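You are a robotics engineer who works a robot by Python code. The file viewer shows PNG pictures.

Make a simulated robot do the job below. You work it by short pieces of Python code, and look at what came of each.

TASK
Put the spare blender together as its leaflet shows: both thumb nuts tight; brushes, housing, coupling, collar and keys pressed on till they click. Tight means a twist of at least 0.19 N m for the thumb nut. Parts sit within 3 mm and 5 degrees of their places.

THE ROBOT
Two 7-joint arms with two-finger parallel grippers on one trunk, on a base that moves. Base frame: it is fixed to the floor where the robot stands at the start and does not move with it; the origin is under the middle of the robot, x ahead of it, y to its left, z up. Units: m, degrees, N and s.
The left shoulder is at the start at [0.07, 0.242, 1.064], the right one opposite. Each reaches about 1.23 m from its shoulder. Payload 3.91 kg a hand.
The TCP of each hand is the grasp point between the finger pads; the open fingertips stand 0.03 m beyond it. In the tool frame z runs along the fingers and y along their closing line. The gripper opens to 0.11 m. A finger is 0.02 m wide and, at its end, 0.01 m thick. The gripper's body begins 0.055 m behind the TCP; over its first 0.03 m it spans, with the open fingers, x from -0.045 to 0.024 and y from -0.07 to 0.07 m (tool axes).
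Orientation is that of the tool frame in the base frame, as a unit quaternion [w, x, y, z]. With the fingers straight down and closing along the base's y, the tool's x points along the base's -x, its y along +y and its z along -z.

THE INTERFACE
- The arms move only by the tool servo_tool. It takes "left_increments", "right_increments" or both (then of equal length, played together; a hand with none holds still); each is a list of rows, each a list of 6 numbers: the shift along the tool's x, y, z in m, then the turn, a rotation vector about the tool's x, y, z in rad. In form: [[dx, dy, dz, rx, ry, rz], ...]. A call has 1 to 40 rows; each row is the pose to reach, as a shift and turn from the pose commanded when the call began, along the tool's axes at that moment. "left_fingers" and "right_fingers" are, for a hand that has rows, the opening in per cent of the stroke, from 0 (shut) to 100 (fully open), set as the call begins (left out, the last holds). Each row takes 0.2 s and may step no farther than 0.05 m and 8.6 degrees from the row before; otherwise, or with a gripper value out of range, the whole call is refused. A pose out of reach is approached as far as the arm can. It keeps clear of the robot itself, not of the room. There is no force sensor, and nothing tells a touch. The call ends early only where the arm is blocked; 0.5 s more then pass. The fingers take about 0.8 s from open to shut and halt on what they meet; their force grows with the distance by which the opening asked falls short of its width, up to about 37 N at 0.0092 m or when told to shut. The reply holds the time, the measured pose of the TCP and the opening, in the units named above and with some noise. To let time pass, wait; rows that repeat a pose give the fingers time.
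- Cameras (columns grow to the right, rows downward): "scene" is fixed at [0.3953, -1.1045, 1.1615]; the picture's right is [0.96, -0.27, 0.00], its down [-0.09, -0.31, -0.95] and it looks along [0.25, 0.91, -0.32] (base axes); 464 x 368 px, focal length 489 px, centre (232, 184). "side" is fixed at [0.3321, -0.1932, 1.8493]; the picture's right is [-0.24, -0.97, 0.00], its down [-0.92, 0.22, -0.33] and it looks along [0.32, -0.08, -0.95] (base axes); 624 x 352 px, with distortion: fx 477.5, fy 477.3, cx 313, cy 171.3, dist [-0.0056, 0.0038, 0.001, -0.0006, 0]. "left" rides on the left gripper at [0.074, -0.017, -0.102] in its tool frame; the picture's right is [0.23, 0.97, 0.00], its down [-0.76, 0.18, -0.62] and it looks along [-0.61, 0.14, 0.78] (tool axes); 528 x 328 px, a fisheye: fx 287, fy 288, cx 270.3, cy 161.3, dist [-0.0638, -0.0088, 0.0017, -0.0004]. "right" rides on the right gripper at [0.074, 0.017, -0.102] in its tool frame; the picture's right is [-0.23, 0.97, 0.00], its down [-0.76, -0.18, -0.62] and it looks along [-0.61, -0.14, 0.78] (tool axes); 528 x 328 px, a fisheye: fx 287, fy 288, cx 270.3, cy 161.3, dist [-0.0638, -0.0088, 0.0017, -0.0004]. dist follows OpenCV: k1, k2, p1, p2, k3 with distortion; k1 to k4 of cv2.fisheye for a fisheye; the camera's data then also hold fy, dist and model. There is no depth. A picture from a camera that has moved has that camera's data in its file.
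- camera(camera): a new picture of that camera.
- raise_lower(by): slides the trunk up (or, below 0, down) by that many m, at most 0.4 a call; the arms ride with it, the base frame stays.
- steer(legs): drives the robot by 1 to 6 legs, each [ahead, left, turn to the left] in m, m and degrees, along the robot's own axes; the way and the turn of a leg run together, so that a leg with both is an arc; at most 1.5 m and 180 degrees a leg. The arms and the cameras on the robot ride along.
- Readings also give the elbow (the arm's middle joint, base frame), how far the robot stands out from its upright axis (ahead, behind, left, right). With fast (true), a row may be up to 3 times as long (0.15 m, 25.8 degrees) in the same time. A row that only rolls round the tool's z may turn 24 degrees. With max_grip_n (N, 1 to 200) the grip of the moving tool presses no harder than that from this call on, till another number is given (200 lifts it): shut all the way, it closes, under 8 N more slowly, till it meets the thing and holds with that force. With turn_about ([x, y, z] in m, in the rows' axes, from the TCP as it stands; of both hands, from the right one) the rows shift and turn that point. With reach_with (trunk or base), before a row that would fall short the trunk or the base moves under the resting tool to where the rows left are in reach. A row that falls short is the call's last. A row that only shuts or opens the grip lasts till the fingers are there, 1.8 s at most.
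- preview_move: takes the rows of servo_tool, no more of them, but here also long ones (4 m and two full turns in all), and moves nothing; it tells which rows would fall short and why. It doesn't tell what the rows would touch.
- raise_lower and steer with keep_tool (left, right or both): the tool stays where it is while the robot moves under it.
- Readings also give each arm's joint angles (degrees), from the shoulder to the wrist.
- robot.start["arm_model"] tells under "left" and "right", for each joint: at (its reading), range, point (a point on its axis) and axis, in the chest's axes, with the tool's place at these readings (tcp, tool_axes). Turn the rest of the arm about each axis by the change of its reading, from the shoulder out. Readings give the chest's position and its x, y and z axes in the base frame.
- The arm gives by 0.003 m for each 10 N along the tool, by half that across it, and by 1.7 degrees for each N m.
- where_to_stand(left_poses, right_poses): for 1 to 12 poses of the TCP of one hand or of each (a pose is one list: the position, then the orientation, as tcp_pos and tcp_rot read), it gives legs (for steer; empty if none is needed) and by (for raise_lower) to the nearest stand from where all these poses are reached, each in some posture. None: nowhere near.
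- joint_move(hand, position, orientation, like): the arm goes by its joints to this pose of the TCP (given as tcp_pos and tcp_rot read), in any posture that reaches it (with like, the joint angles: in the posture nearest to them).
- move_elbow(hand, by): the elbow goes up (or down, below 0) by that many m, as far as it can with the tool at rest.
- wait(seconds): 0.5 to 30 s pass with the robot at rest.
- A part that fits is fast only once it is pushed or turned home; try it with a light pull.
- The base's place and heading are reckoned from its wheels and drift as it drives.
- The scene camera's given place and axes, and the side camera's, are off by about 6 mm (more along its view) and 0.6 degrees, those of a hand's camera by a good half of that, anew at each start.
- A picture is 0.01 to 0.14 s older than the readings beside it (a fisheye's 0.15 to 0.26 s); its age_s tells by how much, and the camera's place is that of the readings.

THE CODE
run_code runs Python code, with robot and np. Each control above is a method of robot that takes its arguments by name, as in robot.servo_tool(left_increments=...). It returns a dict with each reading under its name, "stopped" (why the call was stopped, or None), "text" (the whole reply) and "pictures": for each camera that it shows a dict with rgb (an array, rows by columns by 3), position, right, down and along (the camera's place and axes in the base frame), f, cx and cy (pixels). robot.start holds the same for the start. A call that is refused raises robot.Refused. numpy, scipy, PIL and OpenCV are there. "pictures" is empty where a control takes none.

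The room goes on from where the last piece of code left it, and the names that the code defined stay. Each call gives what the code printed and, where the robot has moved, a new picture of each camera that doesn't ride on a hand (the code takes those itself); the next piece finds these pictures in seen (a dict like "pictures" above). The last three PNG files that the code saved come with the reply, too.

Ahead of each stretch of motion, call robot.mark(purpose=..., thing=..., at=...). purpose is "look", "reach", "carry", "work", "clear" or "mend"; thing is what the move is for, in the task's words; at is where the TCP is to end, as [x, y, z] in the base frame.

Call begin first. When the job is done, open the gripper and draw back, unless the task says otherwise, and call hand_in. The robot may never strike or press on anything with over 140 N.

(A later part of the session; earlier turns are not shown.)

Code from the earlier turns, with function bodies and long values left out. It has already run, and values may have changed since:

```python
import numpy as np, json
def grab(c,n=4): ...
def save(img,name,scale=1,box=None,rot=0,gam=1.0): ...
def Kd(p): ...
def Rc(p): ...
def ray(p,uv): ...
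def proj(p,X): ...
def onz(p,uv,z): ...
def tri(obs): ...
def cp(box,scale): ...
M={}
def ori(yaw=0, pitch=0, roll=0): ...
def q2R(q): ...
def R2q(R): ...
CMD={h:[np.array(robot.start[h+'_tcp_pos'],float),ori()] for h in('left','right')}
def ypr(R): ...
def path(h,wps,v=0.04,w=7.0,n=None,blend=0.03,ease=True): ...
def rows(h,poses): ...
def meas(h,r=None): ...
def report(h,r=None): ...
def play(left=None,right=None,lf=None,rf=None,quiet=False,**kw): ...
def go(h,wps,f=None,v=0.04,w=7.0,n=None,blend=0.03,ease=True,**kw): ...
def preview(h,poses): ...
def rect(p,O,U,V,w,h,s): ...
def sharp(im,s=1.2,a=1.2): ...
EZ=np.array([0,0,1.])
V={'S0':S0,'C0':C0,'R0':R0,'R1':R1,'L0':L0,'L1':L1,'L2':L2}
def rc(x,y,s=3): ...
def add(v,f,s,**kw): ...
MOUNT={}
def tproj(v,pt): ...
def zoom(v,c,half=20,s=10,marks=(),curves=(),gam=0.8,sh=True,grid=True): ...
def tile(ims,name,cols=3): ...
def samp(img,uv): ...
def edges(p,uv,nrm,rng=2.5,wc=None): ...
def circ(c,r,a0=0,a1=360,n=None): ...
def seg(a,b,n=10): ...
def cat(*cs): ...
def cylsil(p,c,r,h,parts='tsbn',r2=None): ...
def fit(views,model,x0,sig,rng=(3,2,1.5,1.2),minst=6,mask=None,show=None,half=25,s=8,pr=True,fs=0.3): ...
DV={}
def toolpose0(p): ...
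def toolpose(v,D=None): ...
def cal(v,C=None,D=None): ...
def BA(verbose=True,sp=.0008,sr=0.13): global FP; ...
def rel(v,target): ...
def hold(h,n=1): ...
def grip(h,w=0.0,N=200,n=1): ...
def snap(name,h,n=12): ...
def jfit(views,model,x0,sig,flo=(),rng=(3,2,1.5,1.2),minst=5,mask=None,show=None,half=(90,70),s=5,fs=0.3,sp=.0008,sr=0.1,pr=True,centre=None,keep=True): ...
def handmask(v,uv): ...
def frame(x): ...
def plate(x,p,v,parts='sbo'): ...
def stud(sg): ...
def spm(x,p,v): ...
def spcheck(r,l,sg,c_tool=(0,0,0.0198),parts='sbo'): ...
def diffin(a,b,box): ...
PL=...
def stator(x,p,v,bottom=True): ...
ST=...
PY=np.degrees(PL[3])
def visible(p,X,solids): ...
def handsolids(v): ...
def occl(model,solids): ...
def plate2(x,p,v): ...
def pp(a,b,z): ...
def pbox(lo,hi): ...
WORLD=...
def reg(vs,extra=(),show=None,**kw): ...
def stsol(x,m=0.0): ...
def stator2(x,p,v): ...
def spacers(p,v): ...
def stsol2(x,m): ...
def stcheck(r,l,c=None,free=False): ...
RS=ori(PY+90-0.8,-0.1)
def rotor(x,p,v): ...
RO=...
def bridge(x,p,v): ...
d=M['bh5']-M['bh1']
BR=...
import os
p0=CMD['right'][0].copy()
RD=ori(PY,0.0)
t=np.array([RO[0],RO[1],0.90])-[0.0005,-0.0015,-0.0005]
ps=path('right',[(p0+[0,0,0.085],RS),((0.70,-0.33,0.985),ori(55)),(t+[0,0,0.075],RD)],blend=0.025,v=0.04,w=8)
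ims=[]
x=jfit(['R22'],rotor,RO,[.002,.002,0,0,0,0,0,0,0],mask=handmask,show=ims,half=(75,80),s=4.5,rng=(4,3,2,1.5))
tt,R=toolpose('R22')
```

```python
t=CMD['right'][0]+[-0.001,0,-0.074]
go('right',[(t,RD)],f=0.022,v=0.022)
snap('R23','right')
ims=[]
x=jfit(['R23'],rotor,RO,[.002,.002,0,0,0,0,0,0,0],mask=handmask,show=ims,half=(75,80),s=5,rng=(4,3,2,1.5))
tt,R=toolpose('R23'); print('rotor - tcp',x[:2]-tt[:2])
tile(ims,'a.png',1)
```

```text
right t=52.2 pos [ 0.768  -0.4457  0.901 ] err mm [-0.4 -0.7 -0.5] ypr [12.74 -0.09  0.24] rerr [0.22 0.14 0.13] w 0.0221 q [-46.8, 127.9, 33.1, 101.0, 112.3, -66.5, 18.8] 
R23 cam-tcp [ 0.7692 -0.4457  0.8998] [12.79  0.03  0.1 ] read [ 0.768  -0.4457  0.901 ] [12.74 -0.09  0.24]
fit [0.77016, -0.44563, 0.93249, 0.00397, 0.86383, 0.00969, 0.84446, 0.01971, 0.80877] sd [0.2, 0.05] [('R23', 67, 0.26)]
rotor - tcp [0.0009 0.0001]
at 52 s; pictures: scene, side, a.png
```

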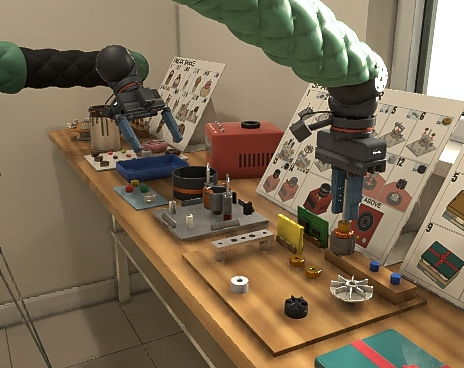

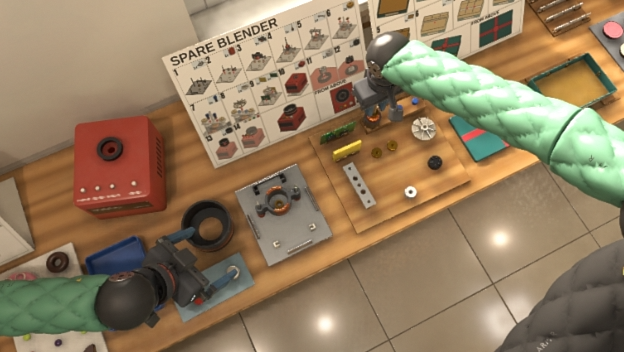

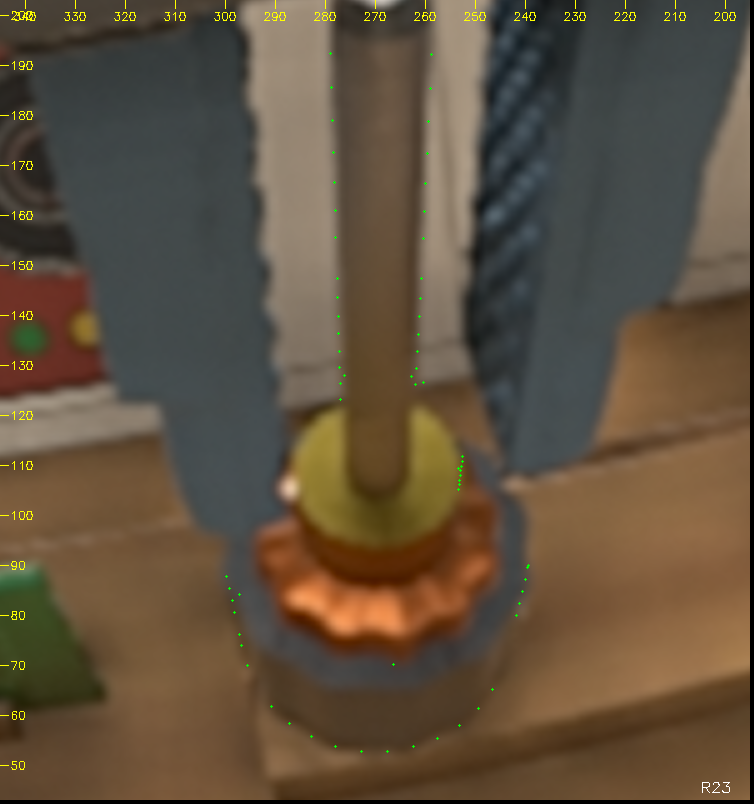

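```python
grip('right',0,200)
snap('R24','right')
p0=CMD['right'][0].copy()
t=np.array([PL[0],PL[1],0.978])-[0.0009,-0.0012,0]
robot.mark(purpose='carry',thing='rotor',at=list(t))
ps=path('right',[(p0+[0,0,0.028],RD)],v=0.01,ease=False)
save_cmd=CMD['right']; CMD['right']=[ps[-1][0],ps[-1][1]]
ps+=path('right',[(p0+[0,0,0.10],RD),((0.66,-0.29,1.02),RD),(t+[0,0,0.04],RD),(t,RD)],blend=0.03,v=0.035)
CMD['right']=save_cmd
preview('right',ps); play(right=ps)
snap('R25','right'); snap('L19','left'); snap('C6','scene',8)
tile([zoom('R25',(265,100),(90,100),4.5),zoom('L19',(245,140),(60,75),6),zoom('C6',(218,165),(25,56),8)],'a.png',3) if 0 else None
tile([zoom('R25',(265,100),(100,100),4.5),zoom('L19',(245,140),(60,75),6)],'a.png',2); tile([zoom('C6',(218,165),(40,60),8)],'b.png',1)
```

```text
right t=52.8 pos [ 0.7681 -0.446   0.9013] err mm [-0.3 -1.  -0.2] ypr [12.74 -0.09  0.24] rerr [0.22 0.14 0.13] w 0.0078 q [-46.8, 127.9, 33.1, 100.9, 112.3, -66.6, 18.7] 
R24 cam-tcp [ 0.7694 -0.4461  0.9001] [12.8  -0.    0.13] read [ 0.7681 -0.446   0.9013] [12.74 -0.09  0.24]
every row is in reach
right t=57.3 pos [ 0.6233 -0.1892  0.9761] err mm [ 1.1 -1.2 -1.9] ypr [12.63 -0.11  0.01] rerr [-0.01  0.11  0.02] w 0.0078 q [-43.7, 137.0, 47.6, 123.7, 114.0, -67.6, 50.9] 
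R25 cam-tcp [ 0.6237 -0.1883  0.976 ] [12.67 -0.   -0.02] read [ 0.6233 -0.1892  0.9761] [12.63 -0.11  0.01]
L19 cam-tcp [ 0.5191 -0.025   0.9292] [-56.6   40.12   0.22] read [ 0.5195 -0.0251  0.93  ] [-56.59  40.1    0.06]
at 57 s; pictures: scene, side, a.png, b.png
```

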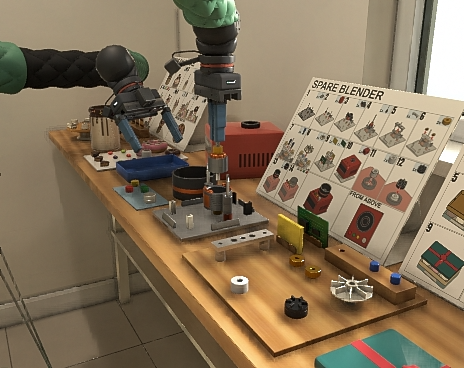

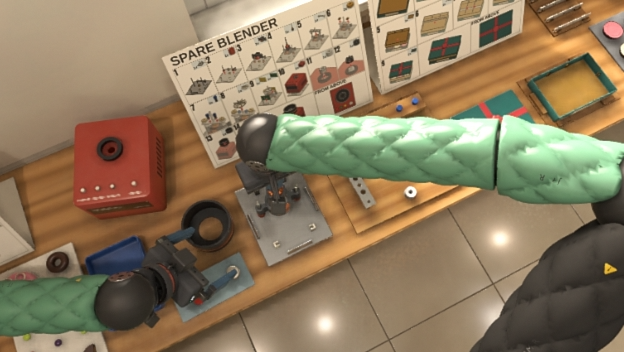

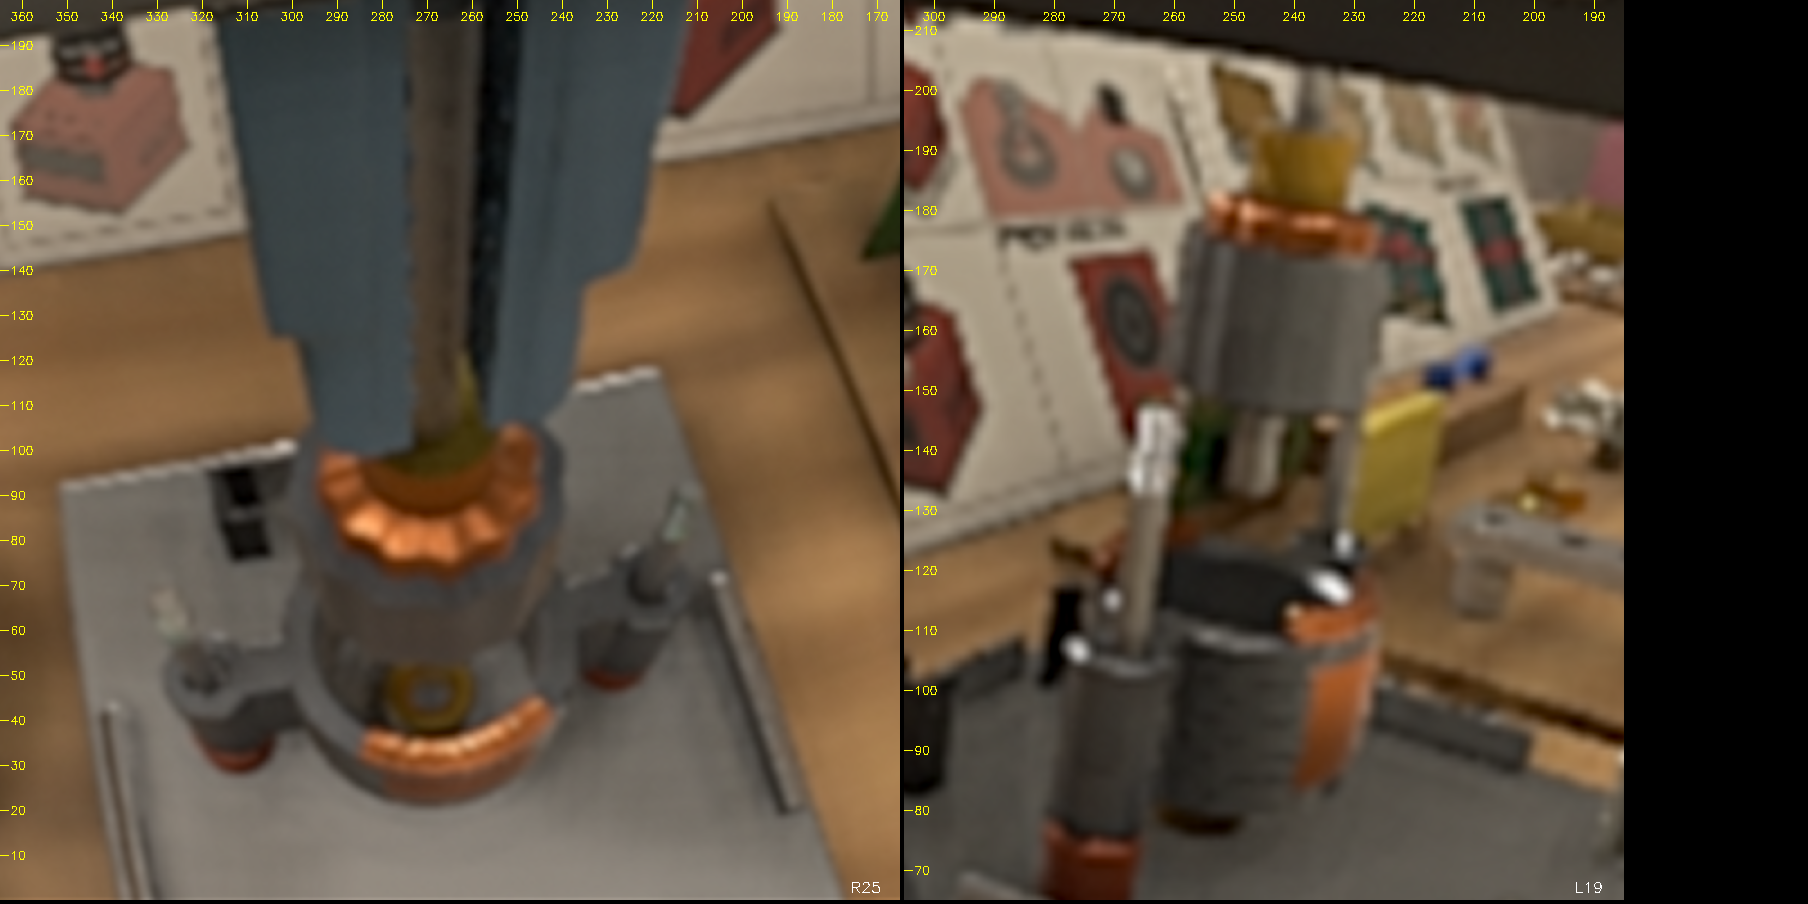

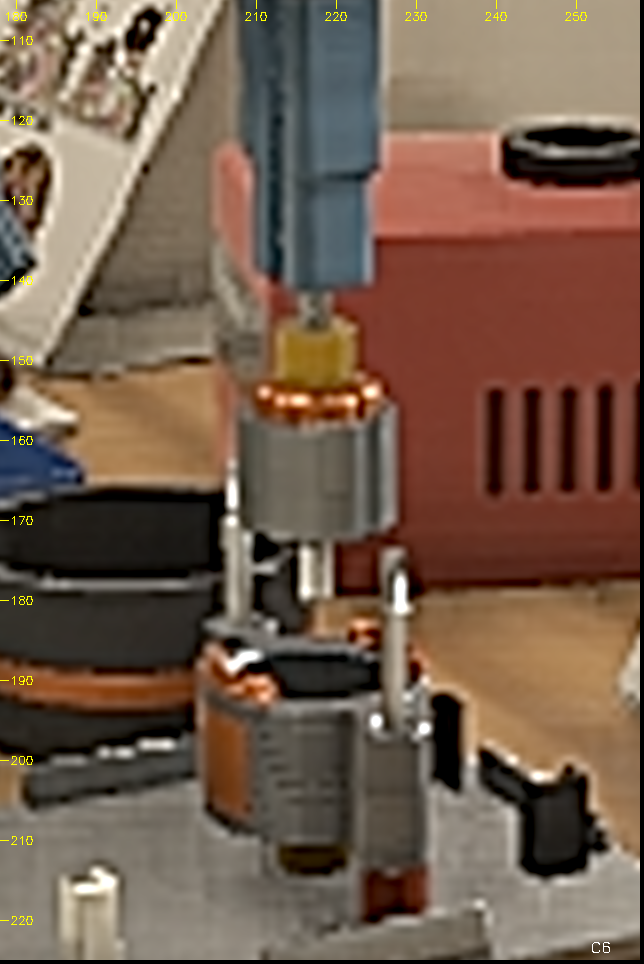

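```python
STS=ST.copy(); STS[:3]=pp(0,0,0); STS[2]=0.8433; STS[3]=PL[3]
def statfix(p,v):
    x=STS; o,ex,ey=frame(x); cs=[]
    for sg in(1,-1): cs.append(cylsil(p,o+sg*x[4]*ey,x[5],x[9],'sb'))
    cs.append(cylsil(p,o,x[7],x[9],'sb')); return cat(*cs)
BASESOL=WORLD[2:]+[('c',pp(0,sg*.044,.0175),.008,.0175) for sg in(1,-1)]+stsol2(STS,-.0005)
def asm(p,v): return cat(plate2(PL,p,v),spacers(p,v),statfix(p,v))
# x: lower tip(3), tilt x,y, shaft r, core bottom, core top, core r, comm top, comm r
def rot2(x,p,v):
    c=lambda h:np.array([x[0]+x[3]*h,x[1]+x[4]*h,x[2]+h]); cs=[]
    def cy(h0,h1,r,parts):
        X,T=cylsil(p,c(h1),r,h1-h0,parts); X=X+(X[:,2:]-c(h1)[2])*[x[3],x[4],0]; cs.append((X,T))
    cy(0,x[6],x[5],'sb'); cy(0,x[6]*.7,x[5],'s'); cy(x[6],x[7],x[8],'sb'); cy(x[6]+.002,x[7]-.002,x[8],'s'); cy(x[9]-.009,x[9],x[10],'st'); cy(x[9],x[9]+.06,x[5],'s')
    return cat(*cs)
def rotsol(x,m): return [('c',np.array([x[0],x[1],x[2]+x[7]+m]),x[8]+m,x[7]-x[6]+2*m),('c',np.array([x[0],x[1],x[2]+x[6]]),x[5]+m,x[6]+m)]
def partfit(vs,model,x0,sig,sol,static=None,base=None,half=(100,100),s=3.2,**kw):
    flo=[v for v in vs if V[v]['cam'] in MOUNT]; hs=[]
    for v in flo: DV.pop(v,None); hs+=handsolids(v)
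    base=BASESOL if base is None else base; static=static or asm
    m1=occl(model,sol(x0,-.0006)+hs+base); m2=occl(lambda x,p,v:static(p,v),sol(x0,.0015)+hs+base); ims=[]
    x=jfit(vs,lambda x,p,v:cat(m1(x,p,v),m2(x,p,v)),x0,sig,flo=flo,mask=handmask,show=ims,half=half,s=s,minst=4,**kw)
    tile(ims[:3],'a.png',3); return x
t,R=toolpose0('R25')
x=partfit(['R25','L19','C6'],rot2,[t[0],t[1],0.868,0,0,.0036,.017,.051,.019,.071,.0095],[.002,.002,.003,.01,.01,.0005,.003,.003,.001,.003,.001],rotsol,rng=(4,3,2,1.5,1.2))
print('tip to bushing',(pp(0,0,0)-x[:3])*1e3,'tilt deg',np.degrees(x[3:5])); RO2=x.copy()
```

```text
fit [0.62449, -0.18801, 0.86432, 0.00584, -0.00723, 0.00442, 0.01915, 0.0511, 0.02024, 0.06874, 0.00973] sd [0.15, 0.23, 0.21, 3.93, 6.08, 0.11, 0.33, 2.99, 0.1, 0.44, 0.24] [('R25', 214, 0.24), ('L19', 242, 0.24), ('C6', 313, 0.22)]
   R25 tcp [ 0.6234 -0.1885  0.9766] [12.58 -0.11  0.08] sd [0.25 0.23 0.34] -cam [-0.3 -0.2  0.6] -read [0.1 0.7 0.5] -cmd [ 1.2 -0.5 -1.4]
   L19 tcp [ 0.5201 -0.0263  0.9297] [-56.49  40.05   0.08] sd [0.34 0.31 0.3 ] -cam [ 0.9 -1.3  0.5] -read [ 0.6 -1.2 -0.3] -cmd [-0.3 -0.7 -1.7]
tip to bushing [ -1.4147  -1.1694 -73.1936] tilt deg [ 0.3348 -0.414 ]
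at 57 s; pictures: a.png
```

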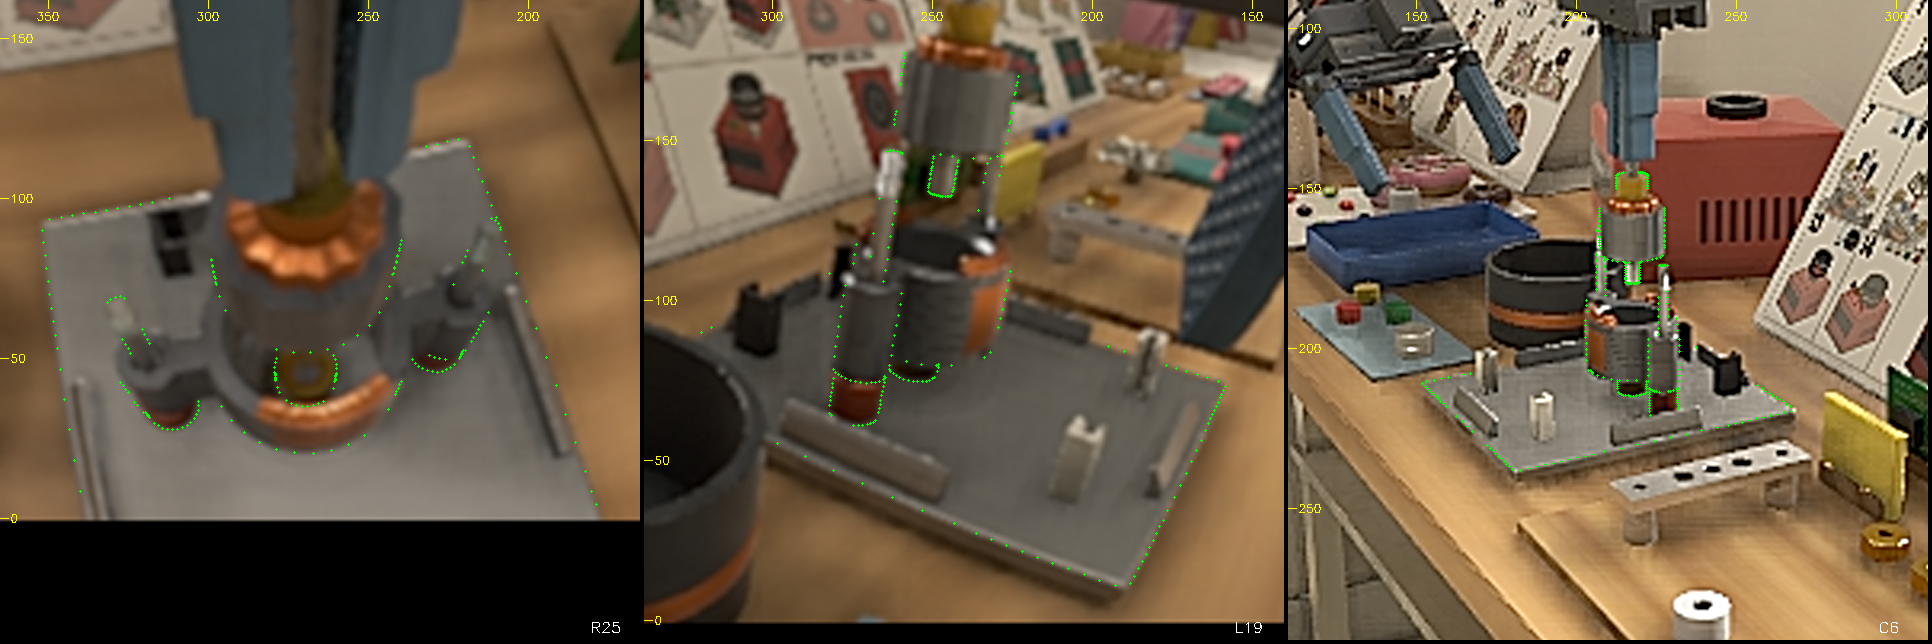

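```python
go('right',[(CMD['right'][0]+[-0.0014,-0.0007,-0.035],RD)],v=0.014)
snap('R26','right'); snap('L20','left'); snap('C7','scene',8)
x0=RO2.copy(); x0[:3]+=[-0.0014,-0.001,-0.035]
x=partfit(['R26','L20','C7'],rot2,x0,[.002,.002,.003,.001,.001,0,0,0,0,0,0],rotsol,rng=(4,3,2,1.5,1.2))
print('tip to bushing',(pp(0,0,0)-x[:3])*1e3,'tilt deg',np.degrees(x[3:5]))
```

```text
right t=58.8 pos [ 0.6227 -0.1893  0.9405] err mm [ 1.9 -0.6 -2.5] ypr [12.63 -0.11  0.01] rerr [-0.01  0.11  0.02] w 0.0078 q [-46.1, 137.3, 46.3, 124.6, 110.9, -65.1, 52.5] 
R26 cam-tcp [ 0.6232 -0.1887  0.941 ] [12.56 -0.01 -0.02] read [ 0.6227 -0.1893  0.9405] [12.63 -0.11  0.01]
L20 cam-tcp [ 0.5192 -0.025   0.9292] [-56.6   40.12   0.22] read [ 0.5196 -0.0252  0.93  ] [-56.59  40.1    0.06]
fit [0.62211, -0.18816, 0.82959, 0.00602, -0.00729, 0.00442, 0.01915, 0.0511, 0.02024, 0.06874, 0.00973] sd [0.16, 0.2, 0.21, 0.99, 0.99] [('R26', 156, 0.19), ('L20', 222, 0.28), ('C7', 268, 0.37)]
   R26 tcp [ 0.6219 -0.1898  0.9415] [12.6  -0.14 -0.07] sd [0.2  0.19 0.29] -cam [-1.3 -1.   0.5] -read [-0.8 -0.5  1. ] -cmd [ 1.2 -1.1 -1.5]
   L20 tcp [ 0.5201 -0.0264  0.9296] [-56.43  40.06   0.04] sd [0.34 0.3  0.32] -cam [ 0.8 -1.4  0.4] -read [ 0.5 -1.2 -0.4] -cmd [-0.3 -0.8 -1.8]
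tip to bushing [  0.9624  -1.0214 -38.458 ] tilt deg [ 0.3448 -0.4176]
at 59 s; pictures: scene, side, a.png
```

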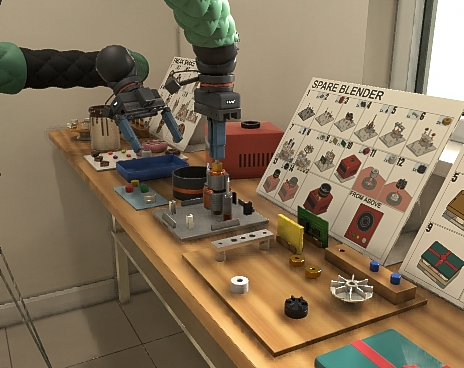

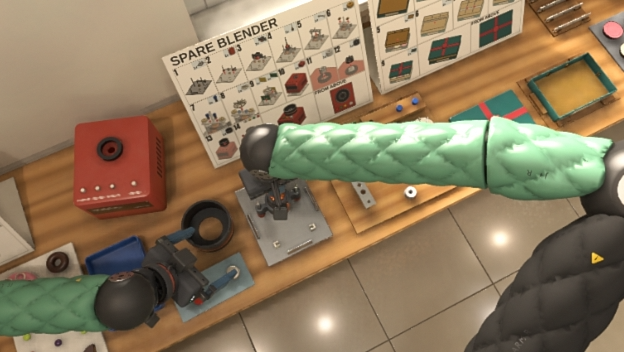

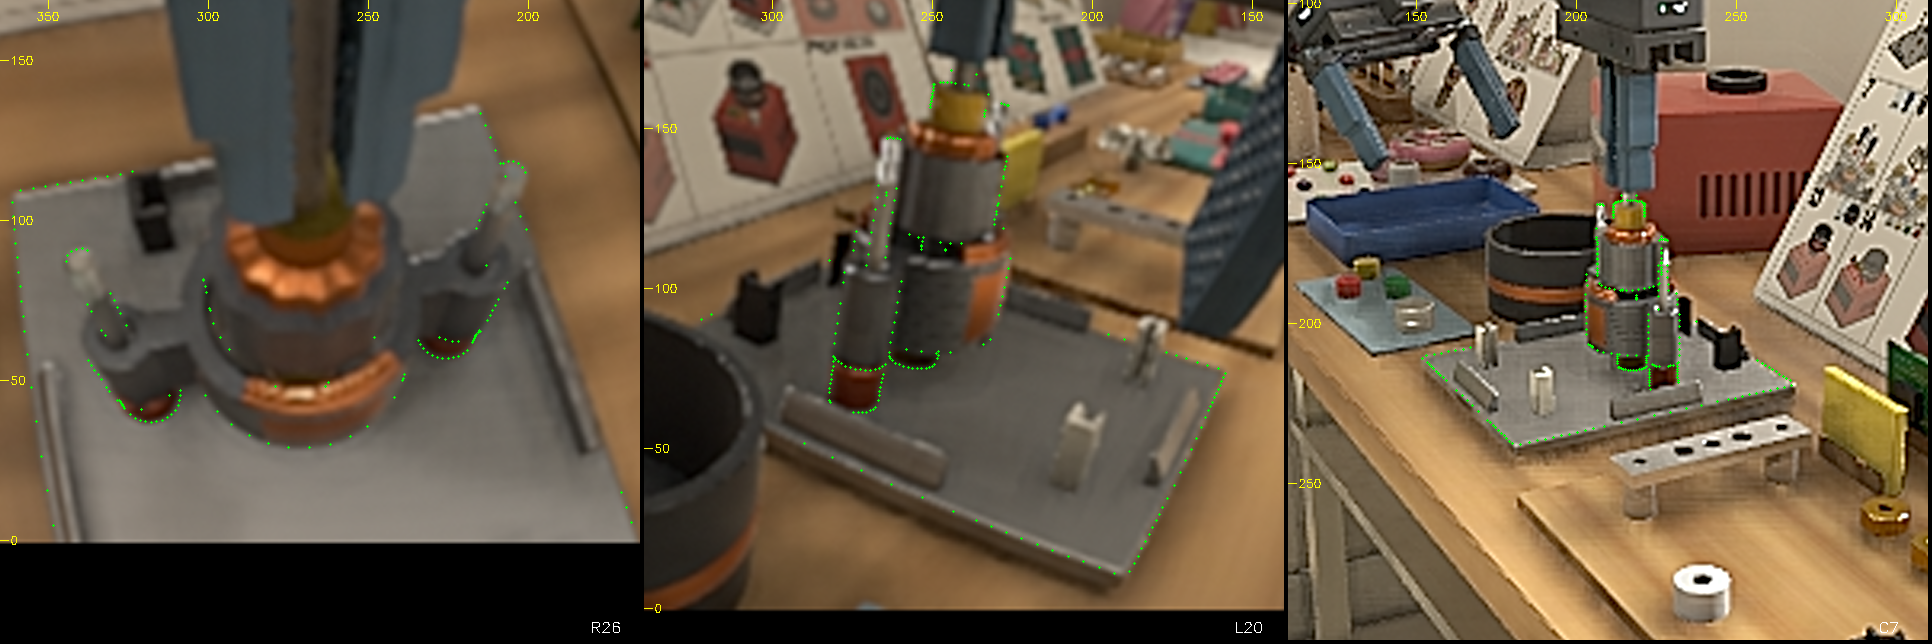

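```python
go('right',[(CMD['right'][0]+[0.0004,-0.0003,-0.037],RD)],v=0.007)
snap('R27','right'); snap('L21','left'); snap('C8','scene',8)
x0=x.copy(); x0[:3]+=[0.0004,-0.0003,-0.037]
x=partfit(['R27','L21','C8'],rot2,x0,[.002,.002,.003,.001,.001,0,0,0,0,0,0],rotsol,rng=(4,3,2,1.5,1.2),half=(70,70),s=4.5)
print('tip to bushing',(pp(0,0,0)-x[:3])*1e3,'tilt deg',np.degrees(x[3:5])); print(diffin('R26','R27',(245,70,298,100)))
```

```text
right t=60.3 pos [ 0.6229 -0.189   0.9042] err mm [ 1.7 -0.  -1.8] ypr [12.74 -0.1   0.13] rerr [0.1  0.13 0.13] w 0.0078 q [-48.4, 138.0, 44.5, 125.0, 107.8, -62.0, 53.8] 
R27 cam-tcp [ 0.6216 -0.1892  0.9053] [12.75  0.03  0.13] read [ 0.6229 -0.189   0.9042] [12.74 -0.1   0.13]
L21 cam-tcp [ 0.5192 -0.0249  0.9292] [-56.59  40.13   0.21] read [ 0.5197 -0.0251  0.93  ] [-56.59  40.1    0.06]
fit [0.62286, -0.18921, 0.7892, 0.00608, -0.00739, 0.00442, 0.01915, 0.0511, 0.02024, 0.06874, 0.00973] sd [0.26, 0.17, 0.21, 0.99, 0.99] [('R27', 151, 0.23), ('L21', 216, 0.3), ('C8', 235, 0.35)]
   R27 tcp [ 0.6222 -0.1903  0.9067] [12.67 -0.1   0.08] sd [0.16 0.14 0.23] -cam [ 0.5 -1.1  1.4] -read [-0.7 -1.3  2.5] -cmd [ 1.  -1.3  0.7]
   L21 tcp [ 0.5201 -0.0266  0.9295] [-56.53  40.08   0.1 ] sd [0.35 0.32 0.31] -cam [ 0.9 -1.7  0.3] -read [ 0.4 -1.5 -0.5] -cmd [-0.3 -1.  -1.9]
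tip to bushing [0.2162 0.0317 1.9235] tilt deg [ 0.3482 -0.4234]
(array([0.2828, 0.3392], dtype=float32), 0.9760815427449462)
at 60 s; pictures: scene, side, a.png
```

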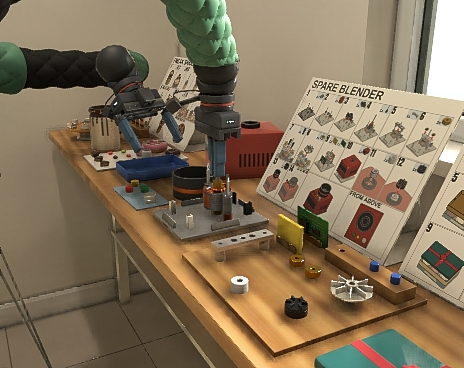

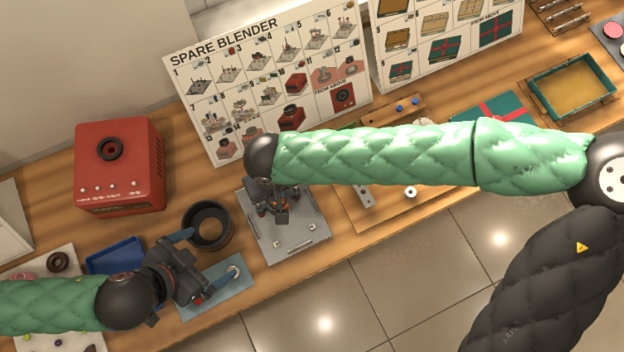

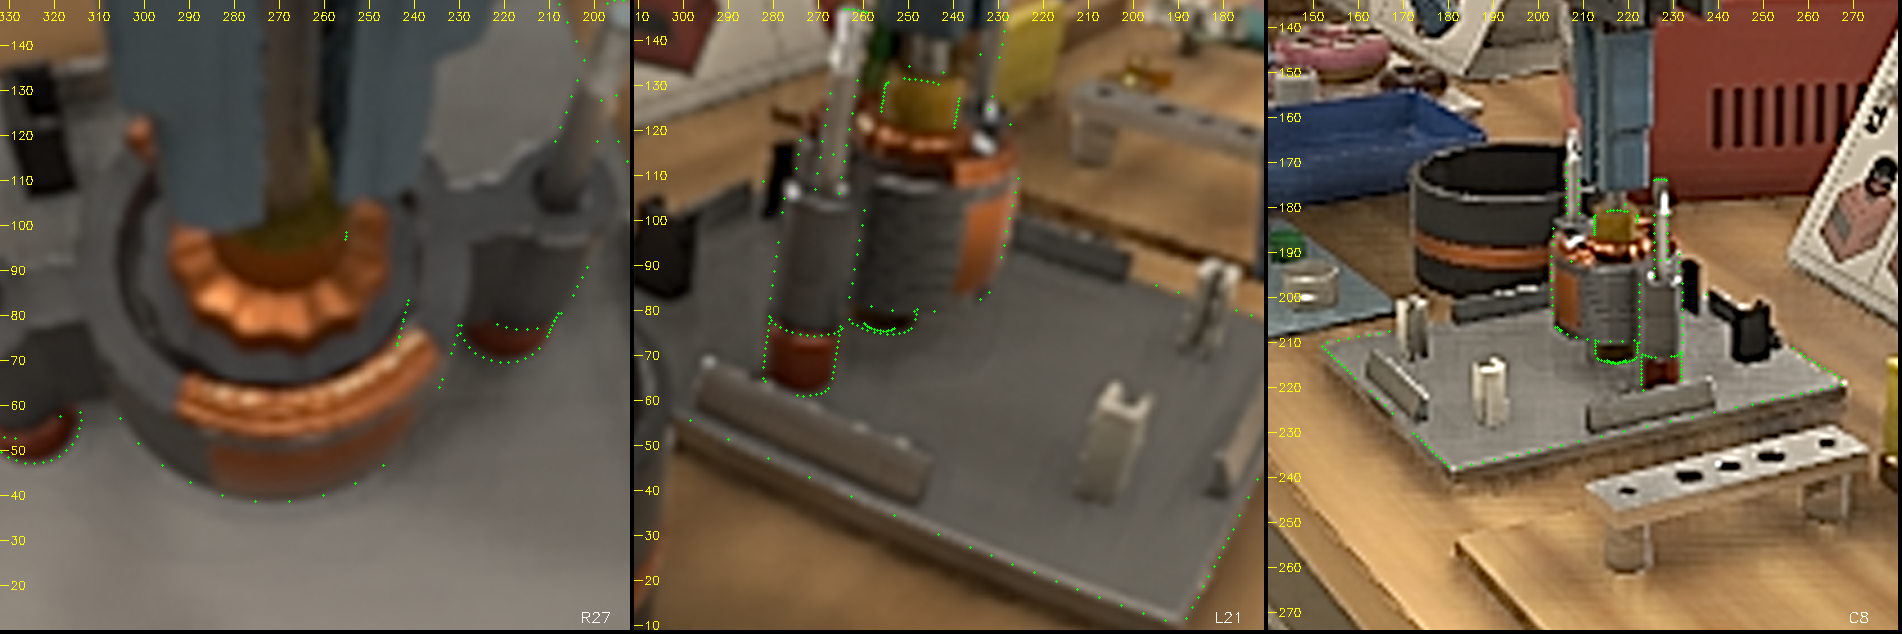

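```python
p0=CMD['right'][0].copy()
robot.mark(purpose='clear',thing='rotor',at=list(p0+[0,0,0.075]))
grip('right',0.026,200)
go('right',[(p0+[0,0,0.078],RD)],v=0.03)
snap('R28','right'); snap('L22','left'); snap('C9','scene',8)
RB=ori(np.degrees(BR[3])-90)
t=np.array([BR[0],BR[1],0.8365])-[0.0007,-0.0013,-0.0005]
robot.mark(purpose='reach',thing='bridge',at=list(t))
go('right',[(p0+[0,-0.03,0.082],RD),((t[0],-0.30,0.965),RB),(t+[0,0,0.06],RB),(t,RB)],f=0.044,blend=0.04,v=0.04)
snap('R29','right'); snap('L23','left'); snap('C10','scene',8); snap('S1','side',8)
ims=[]
x=jfit(['R29'],bridge,BR,[.002,.002,0,.02,0,0,0,0,0,0,0],mask=handmask,show=ims,half=(100,100),s=4.5)
t,R=toolpose('R29'); print('in tool',R.T@(x[:3]-t),np.degrees(x[3]),ypr(R))
ims.append(zoom('R28',(265,100),(100,100),4.5)); tile(ims,'a.png',2)
tile([zoom('L23',(245,140),(60,75),6),zoom('C10',(218,175),(40,56),8)],'b.png',2)
```

```text
right t=61.5 pos [ 0.6216 -0.19    0.9046] err mm [ 0.4 -1.  -1.4] ypr [12.74 -0.22  0.14] rerr [0.09 0.24 0.13] w 0.0259 q [-48.4, 138.1, 44.4, 125.1, 107.8, -61.9, 53.9] 
right t=62.8 pos [ 0.6228 -0.1896  0.9819] err mm [ 1.6 -0.6 -2.1] ypr [12.63  0.03  0.23] rerr [0.23 0.03 0.02] w 0.0259 q [-43.5, 136.6, 48.0, 123.7, 114.3, -68.1, 50.7] 
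R28 cam-tcp [ 0.6218 -0.1894  0.9822] [12.71 -0.06  0.2 ] read [ 0.6228 -0.1896  0.9819] [12.63  0.03  0.23]
L22 cam-tcp [ 0.5194 -0.0254  0.9295] [-56.63  40.2    0.22] read [ 0.5195 -0.025   0.9299] [-56.59  40.1    0.06]
right t=65.2 pos [ 0.6212 -0.3762  0.8345] err mm [ 0.8 -2.9 -2.5] ypr [14.01 -0.01 -0.11] rerr [-0.11 -0.01 -0.03] w 0.0439 q [-47.8, 118.6, 34.9, 123.4, 97.1, -66.0, 37.2] 
R29 cam-tcp [ 0.6216 -0.3758  0.8355] [14.09  0.09  0.09] read [ 0.6212 -0.3762  0.8345] [14.01 -0.01 -0.11]
L23 cam-tcp [ 0.5181 -0.0264  0.9292] [-56.52  40.23   0.16] read [ 0.5192 -0.0257  0.9302] [-56.64  40.05   0.19]
fit [0.62218, -0.37471, 0.81732, 1.81941, 0.04398, 0.01797, 0.05531, 0.01337, 0.00295, 0.00529, 0.00382] sd [0.09, 0.06, 1.7] [('R29', 63, 0.28)]
in tool [-0.0008  0.0009  0.0182] 104.24454913659125 [14.0899  0.0885  0.0896]
at 65 s; pictures: scene, side, a.png, b.png
```

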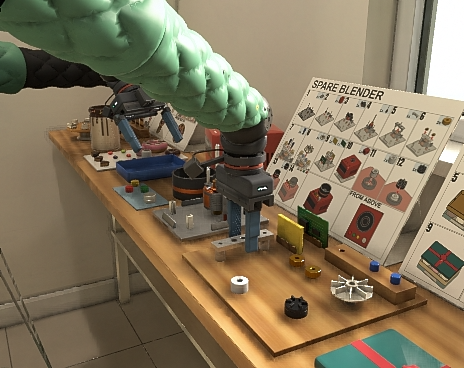

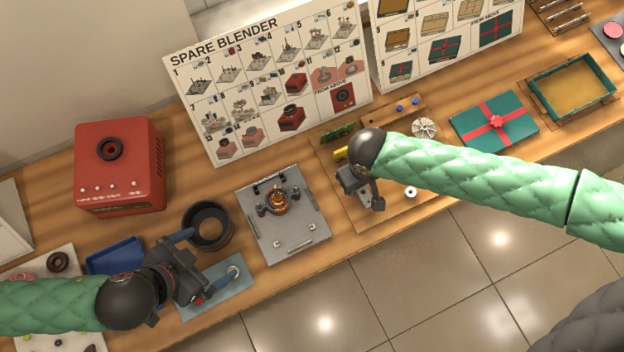

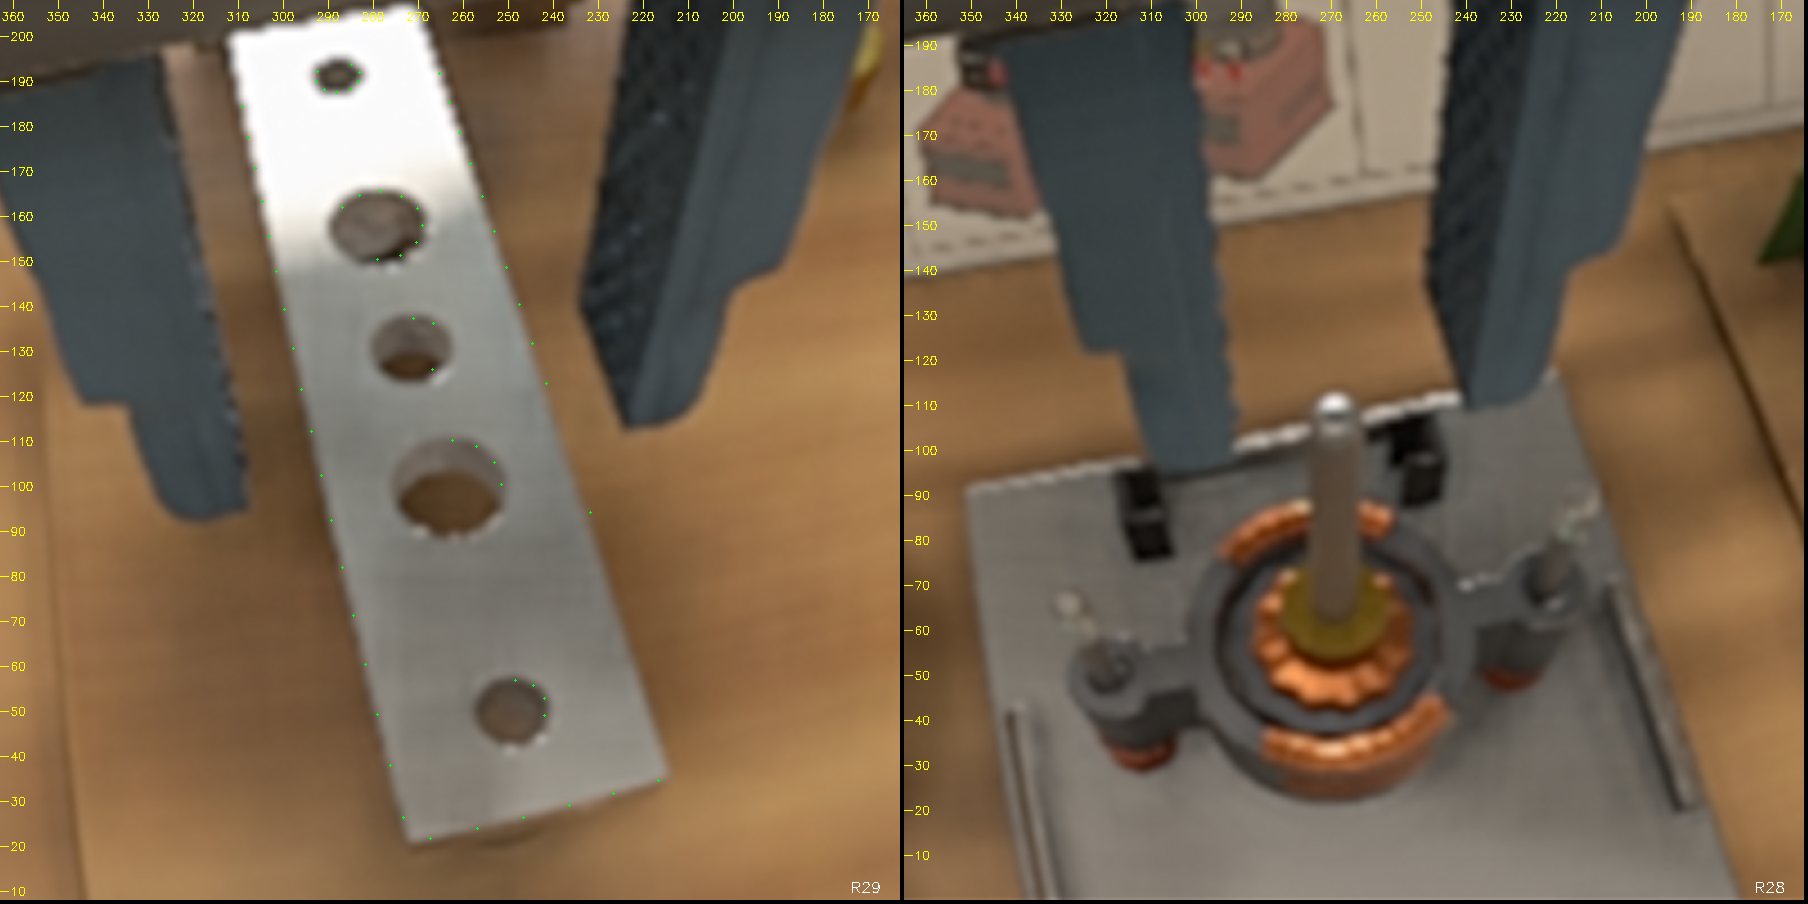

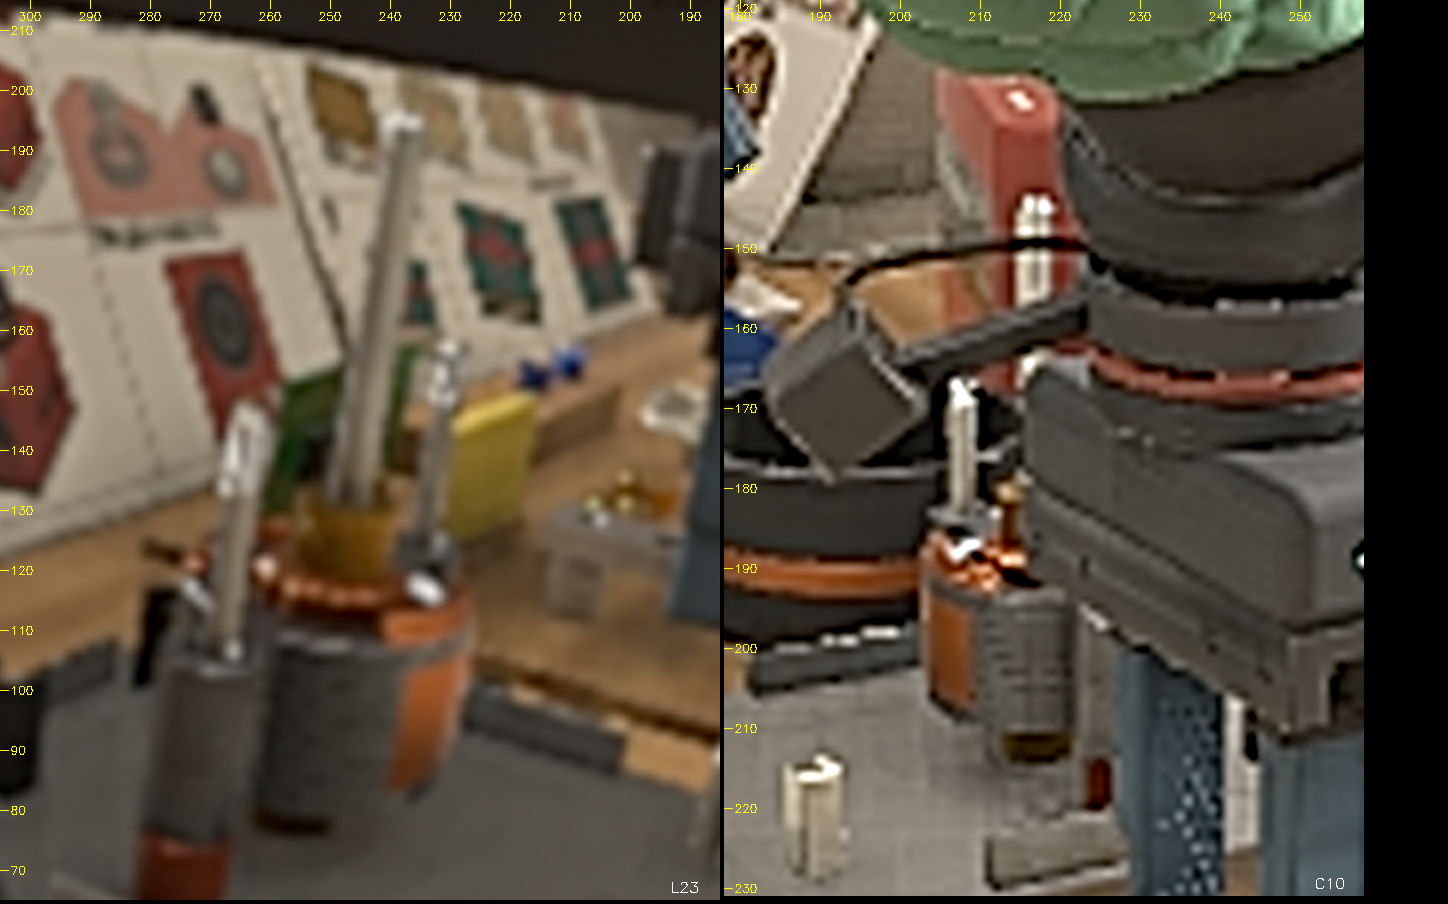

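```python
# x: tip(3), tilt x,y, r
def shaft(x,p,v,L=0.07):
    cs=[]
    for h0,h1 in((.002,L/2),(L/2,L)):
        X,T=cylsil(p,np.array(x[:3])-h0*EZ,x[5],h1-h0,'s'); cs.append((X+(X[:,2:]-x[2])*[x[3],x[4],0],T))
    d=p['position']-x[:3]; az=np.degrees(np.arctan2(d[1],d[0])); cs.append(circ(np.array(x[:3]),x[5]-.001,az+130,az+230,8))
    return cat(*cs)
RSOL=[('c',pp(0,0,.058),.017,.045),('c',pp(0,0,.072),.0095,.02)]
SH=partfit(['R28','L22','C9'],shaft,np.r_[pp(0,0,.1445),0,0,.0037],[.002,.002,.002,.01,.01,.0005],lambda x,m:[('c',np.array(x[:3]),x[5]+m,.07)],base=BASESOL+RSOL,half=(70,80),s=4.5)
print('tip off',(SH[:3]-pp(0,0,0))*1e3,np.degrees(SH[3:5]))
grip('right',0,200)
snap('R30','right')
x=jfit(['R30'],bridge,x,[.002,.002,.001,.02,0,0,0,0,.001,.001,.001],mask=handmask)
t,R=toolpose('R30'); BIN=R.T@(x[:3]-t); BYAW=np.degrees(x[3])-ypr(R)[0]; print('in tool',BIN,BYAW)
```

```text
fit [0.62286, -0.18978, 0.93692, -0.00665, 0.00178, 0.00404] sd [0.22, 0.23, 0.35, 5.3, 4.47, 0.08] [('R28', 167, 0.18), ('L22', 207, 0.27), ('C9', 241, 0.3)]
   R28 tcp [ 0.6216 -0.1896  0.9818] [12.61 -0.09  0.16] sd [0.26 0.25 0.37] -cam [-0.2 -0.2 -0.4] -read [-1.2  0.  -0.1] -cmd [ 0.4 -0.6 -2.2]
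   L22 tcp [ 0.52   -0.0266  0.9294] [-56.53  40.08   0.09] sd [0.34 0.32 0.34] -cam [ 0.6 -1.2 -0.1] -read [ 0.5 -1.6 -0.5] -cmd [-0.4 -0.9 -2. ]
tip off [ -0.2148  -0.5994 145.7872] [-0.3813  0.1021]
right t=67.0 pos [ 0.6215 -0.3737  0.8353] err mm [ 1.1 -0.4 -1.7] ypr [14.01  0.01  0.11] rerr [ 0.11  0.01 -0.03] w 0.0256 q [-47.8, 118.7, 35.0, 123.4, 97.3, -66.0, 37.2] 
R30 cam-tcp [ 0.6211 -0.3745  0.8351] [14.06  0.05  0.11] read [ 0.6215 -0.3737  0.8353] [14.01  0.01  0.11]
fit [0.62109, -0.37449, 0.81653, 1.81495, 0.04398, 0.01797, 0.05531, 0.01337, 0.00349, 0.00602, 0.00447] sd [0.12, 0.06, 0.22, 1.85, 0.09, 0.08, 0.12] [('R30', 78, 0.21)]
in tool [-0.     -0.      0.0186] 89.93344876063381
at 67 s; pictures: scene, side, a.png
```

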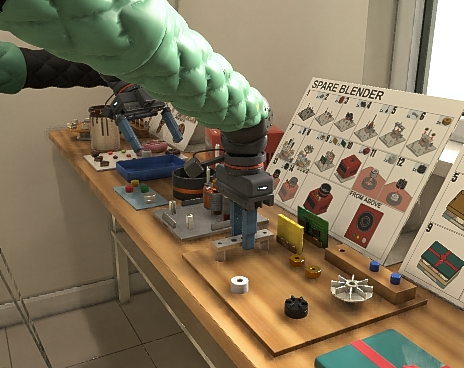

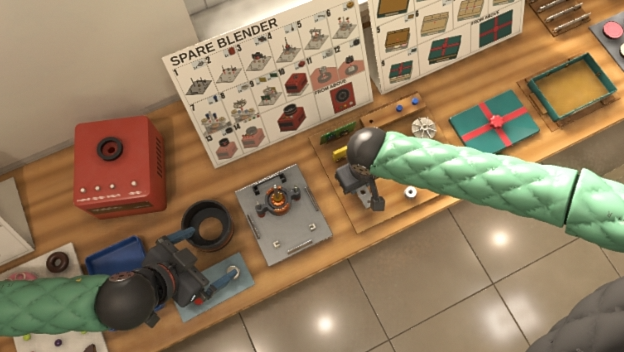

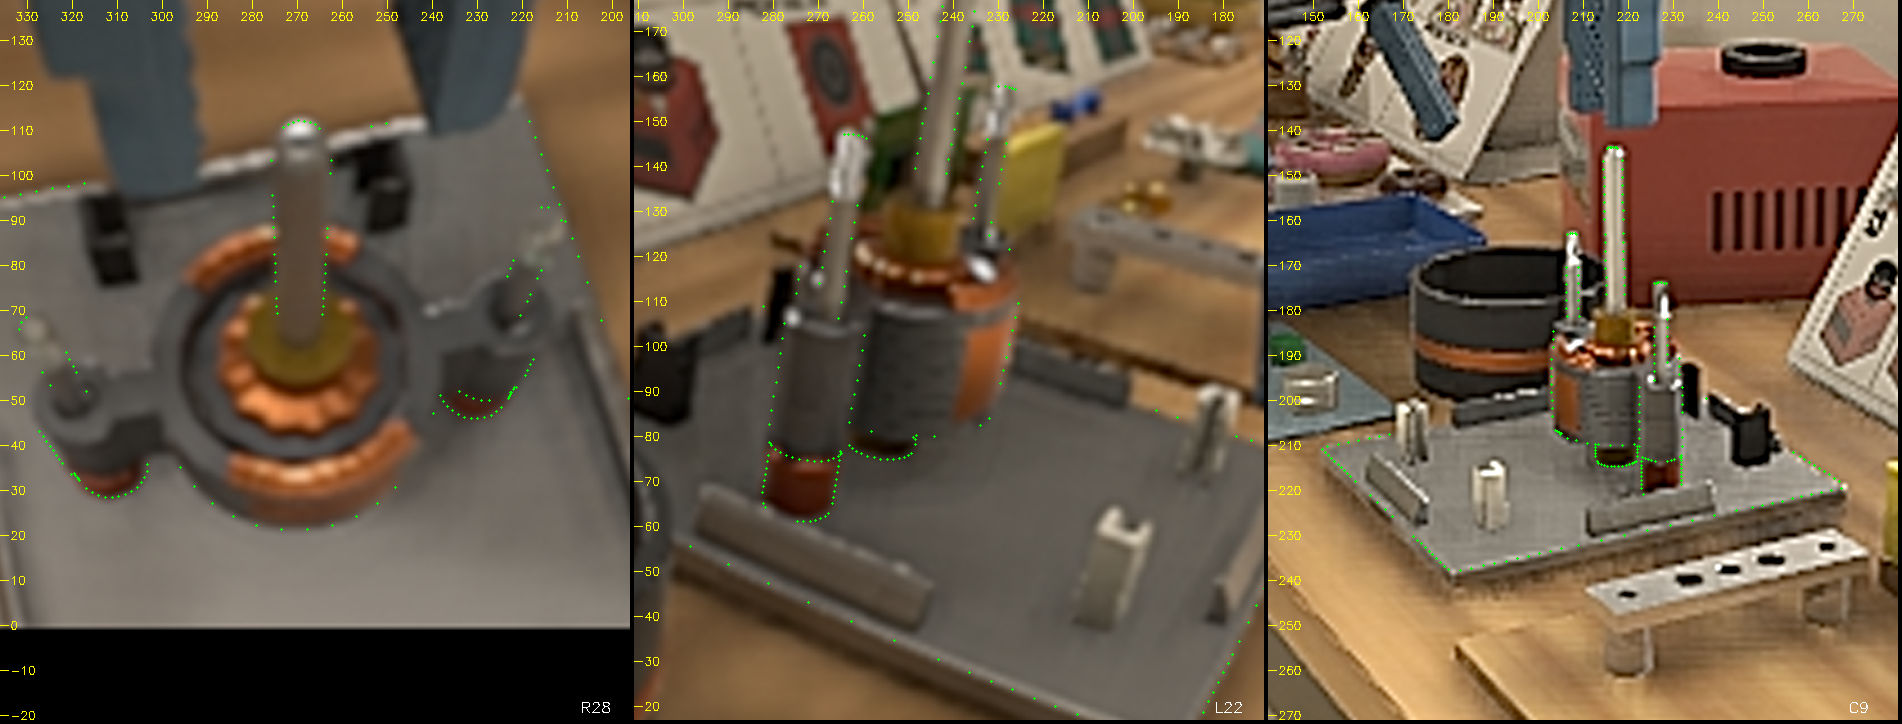

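```python
BR[8:]=x[8:]
p0=CMD['right'][0].copy(); RS=ori(PY+90,-0.05)
t=np.array([SH[0],SH[1],SH[2]+0.0186+0.007+0.005])-[0.0003,-0.001,-0.0005]
robot.mark(purpose='carry',thing='bridge',at=list(t))
go('right',[(p0+[0,0,0.05],RB),((t[0],-0.33,0.985),ori(65)),(t+[0,-0.03,0.035],RS),(t+[0,0,0.033],RS),(t,RS)],blend=0.03,v=0.035,w=8)
snap('R31','right'); snap('L24','left'); snap('C11','scene',8)
tile([zoom('R31',(265,105),(110,105),4.5),zoom('L24',(245,150),(65,78),6)],'a.png',2); tile([zoom('C11',(218,165),(40,50),9)],'b.png',1)
```

```text
right t=70.7 pos [ 0.6235 -0.1885  0.9648] err mm [ 0.9  0.3 -3.2] ypr [102.66   0.07  -0.09] rerr [ 0.14 -0.06  0.05] w 0.0256 q [-49.6, 134.1, 53.9, 124.0, 109.8, -71.6, -36.4] 
R31 cam-tcp [ 0.6238 -0.1895  0.9656] [102.57  -0.01  -0.21] read [ 0.6235 -0.1885  0.9648] [102.66   0.07  -0.09]
L24 cam-tcp [ 0.5182 -0.0259  0.9289] [-56.47  40.23   0.12] read [ 0.5194 -0.0251  0.93  ] [-56.59  40.1    0.06]
at 71 s; pictures: scene, side, a.png, b.png
```

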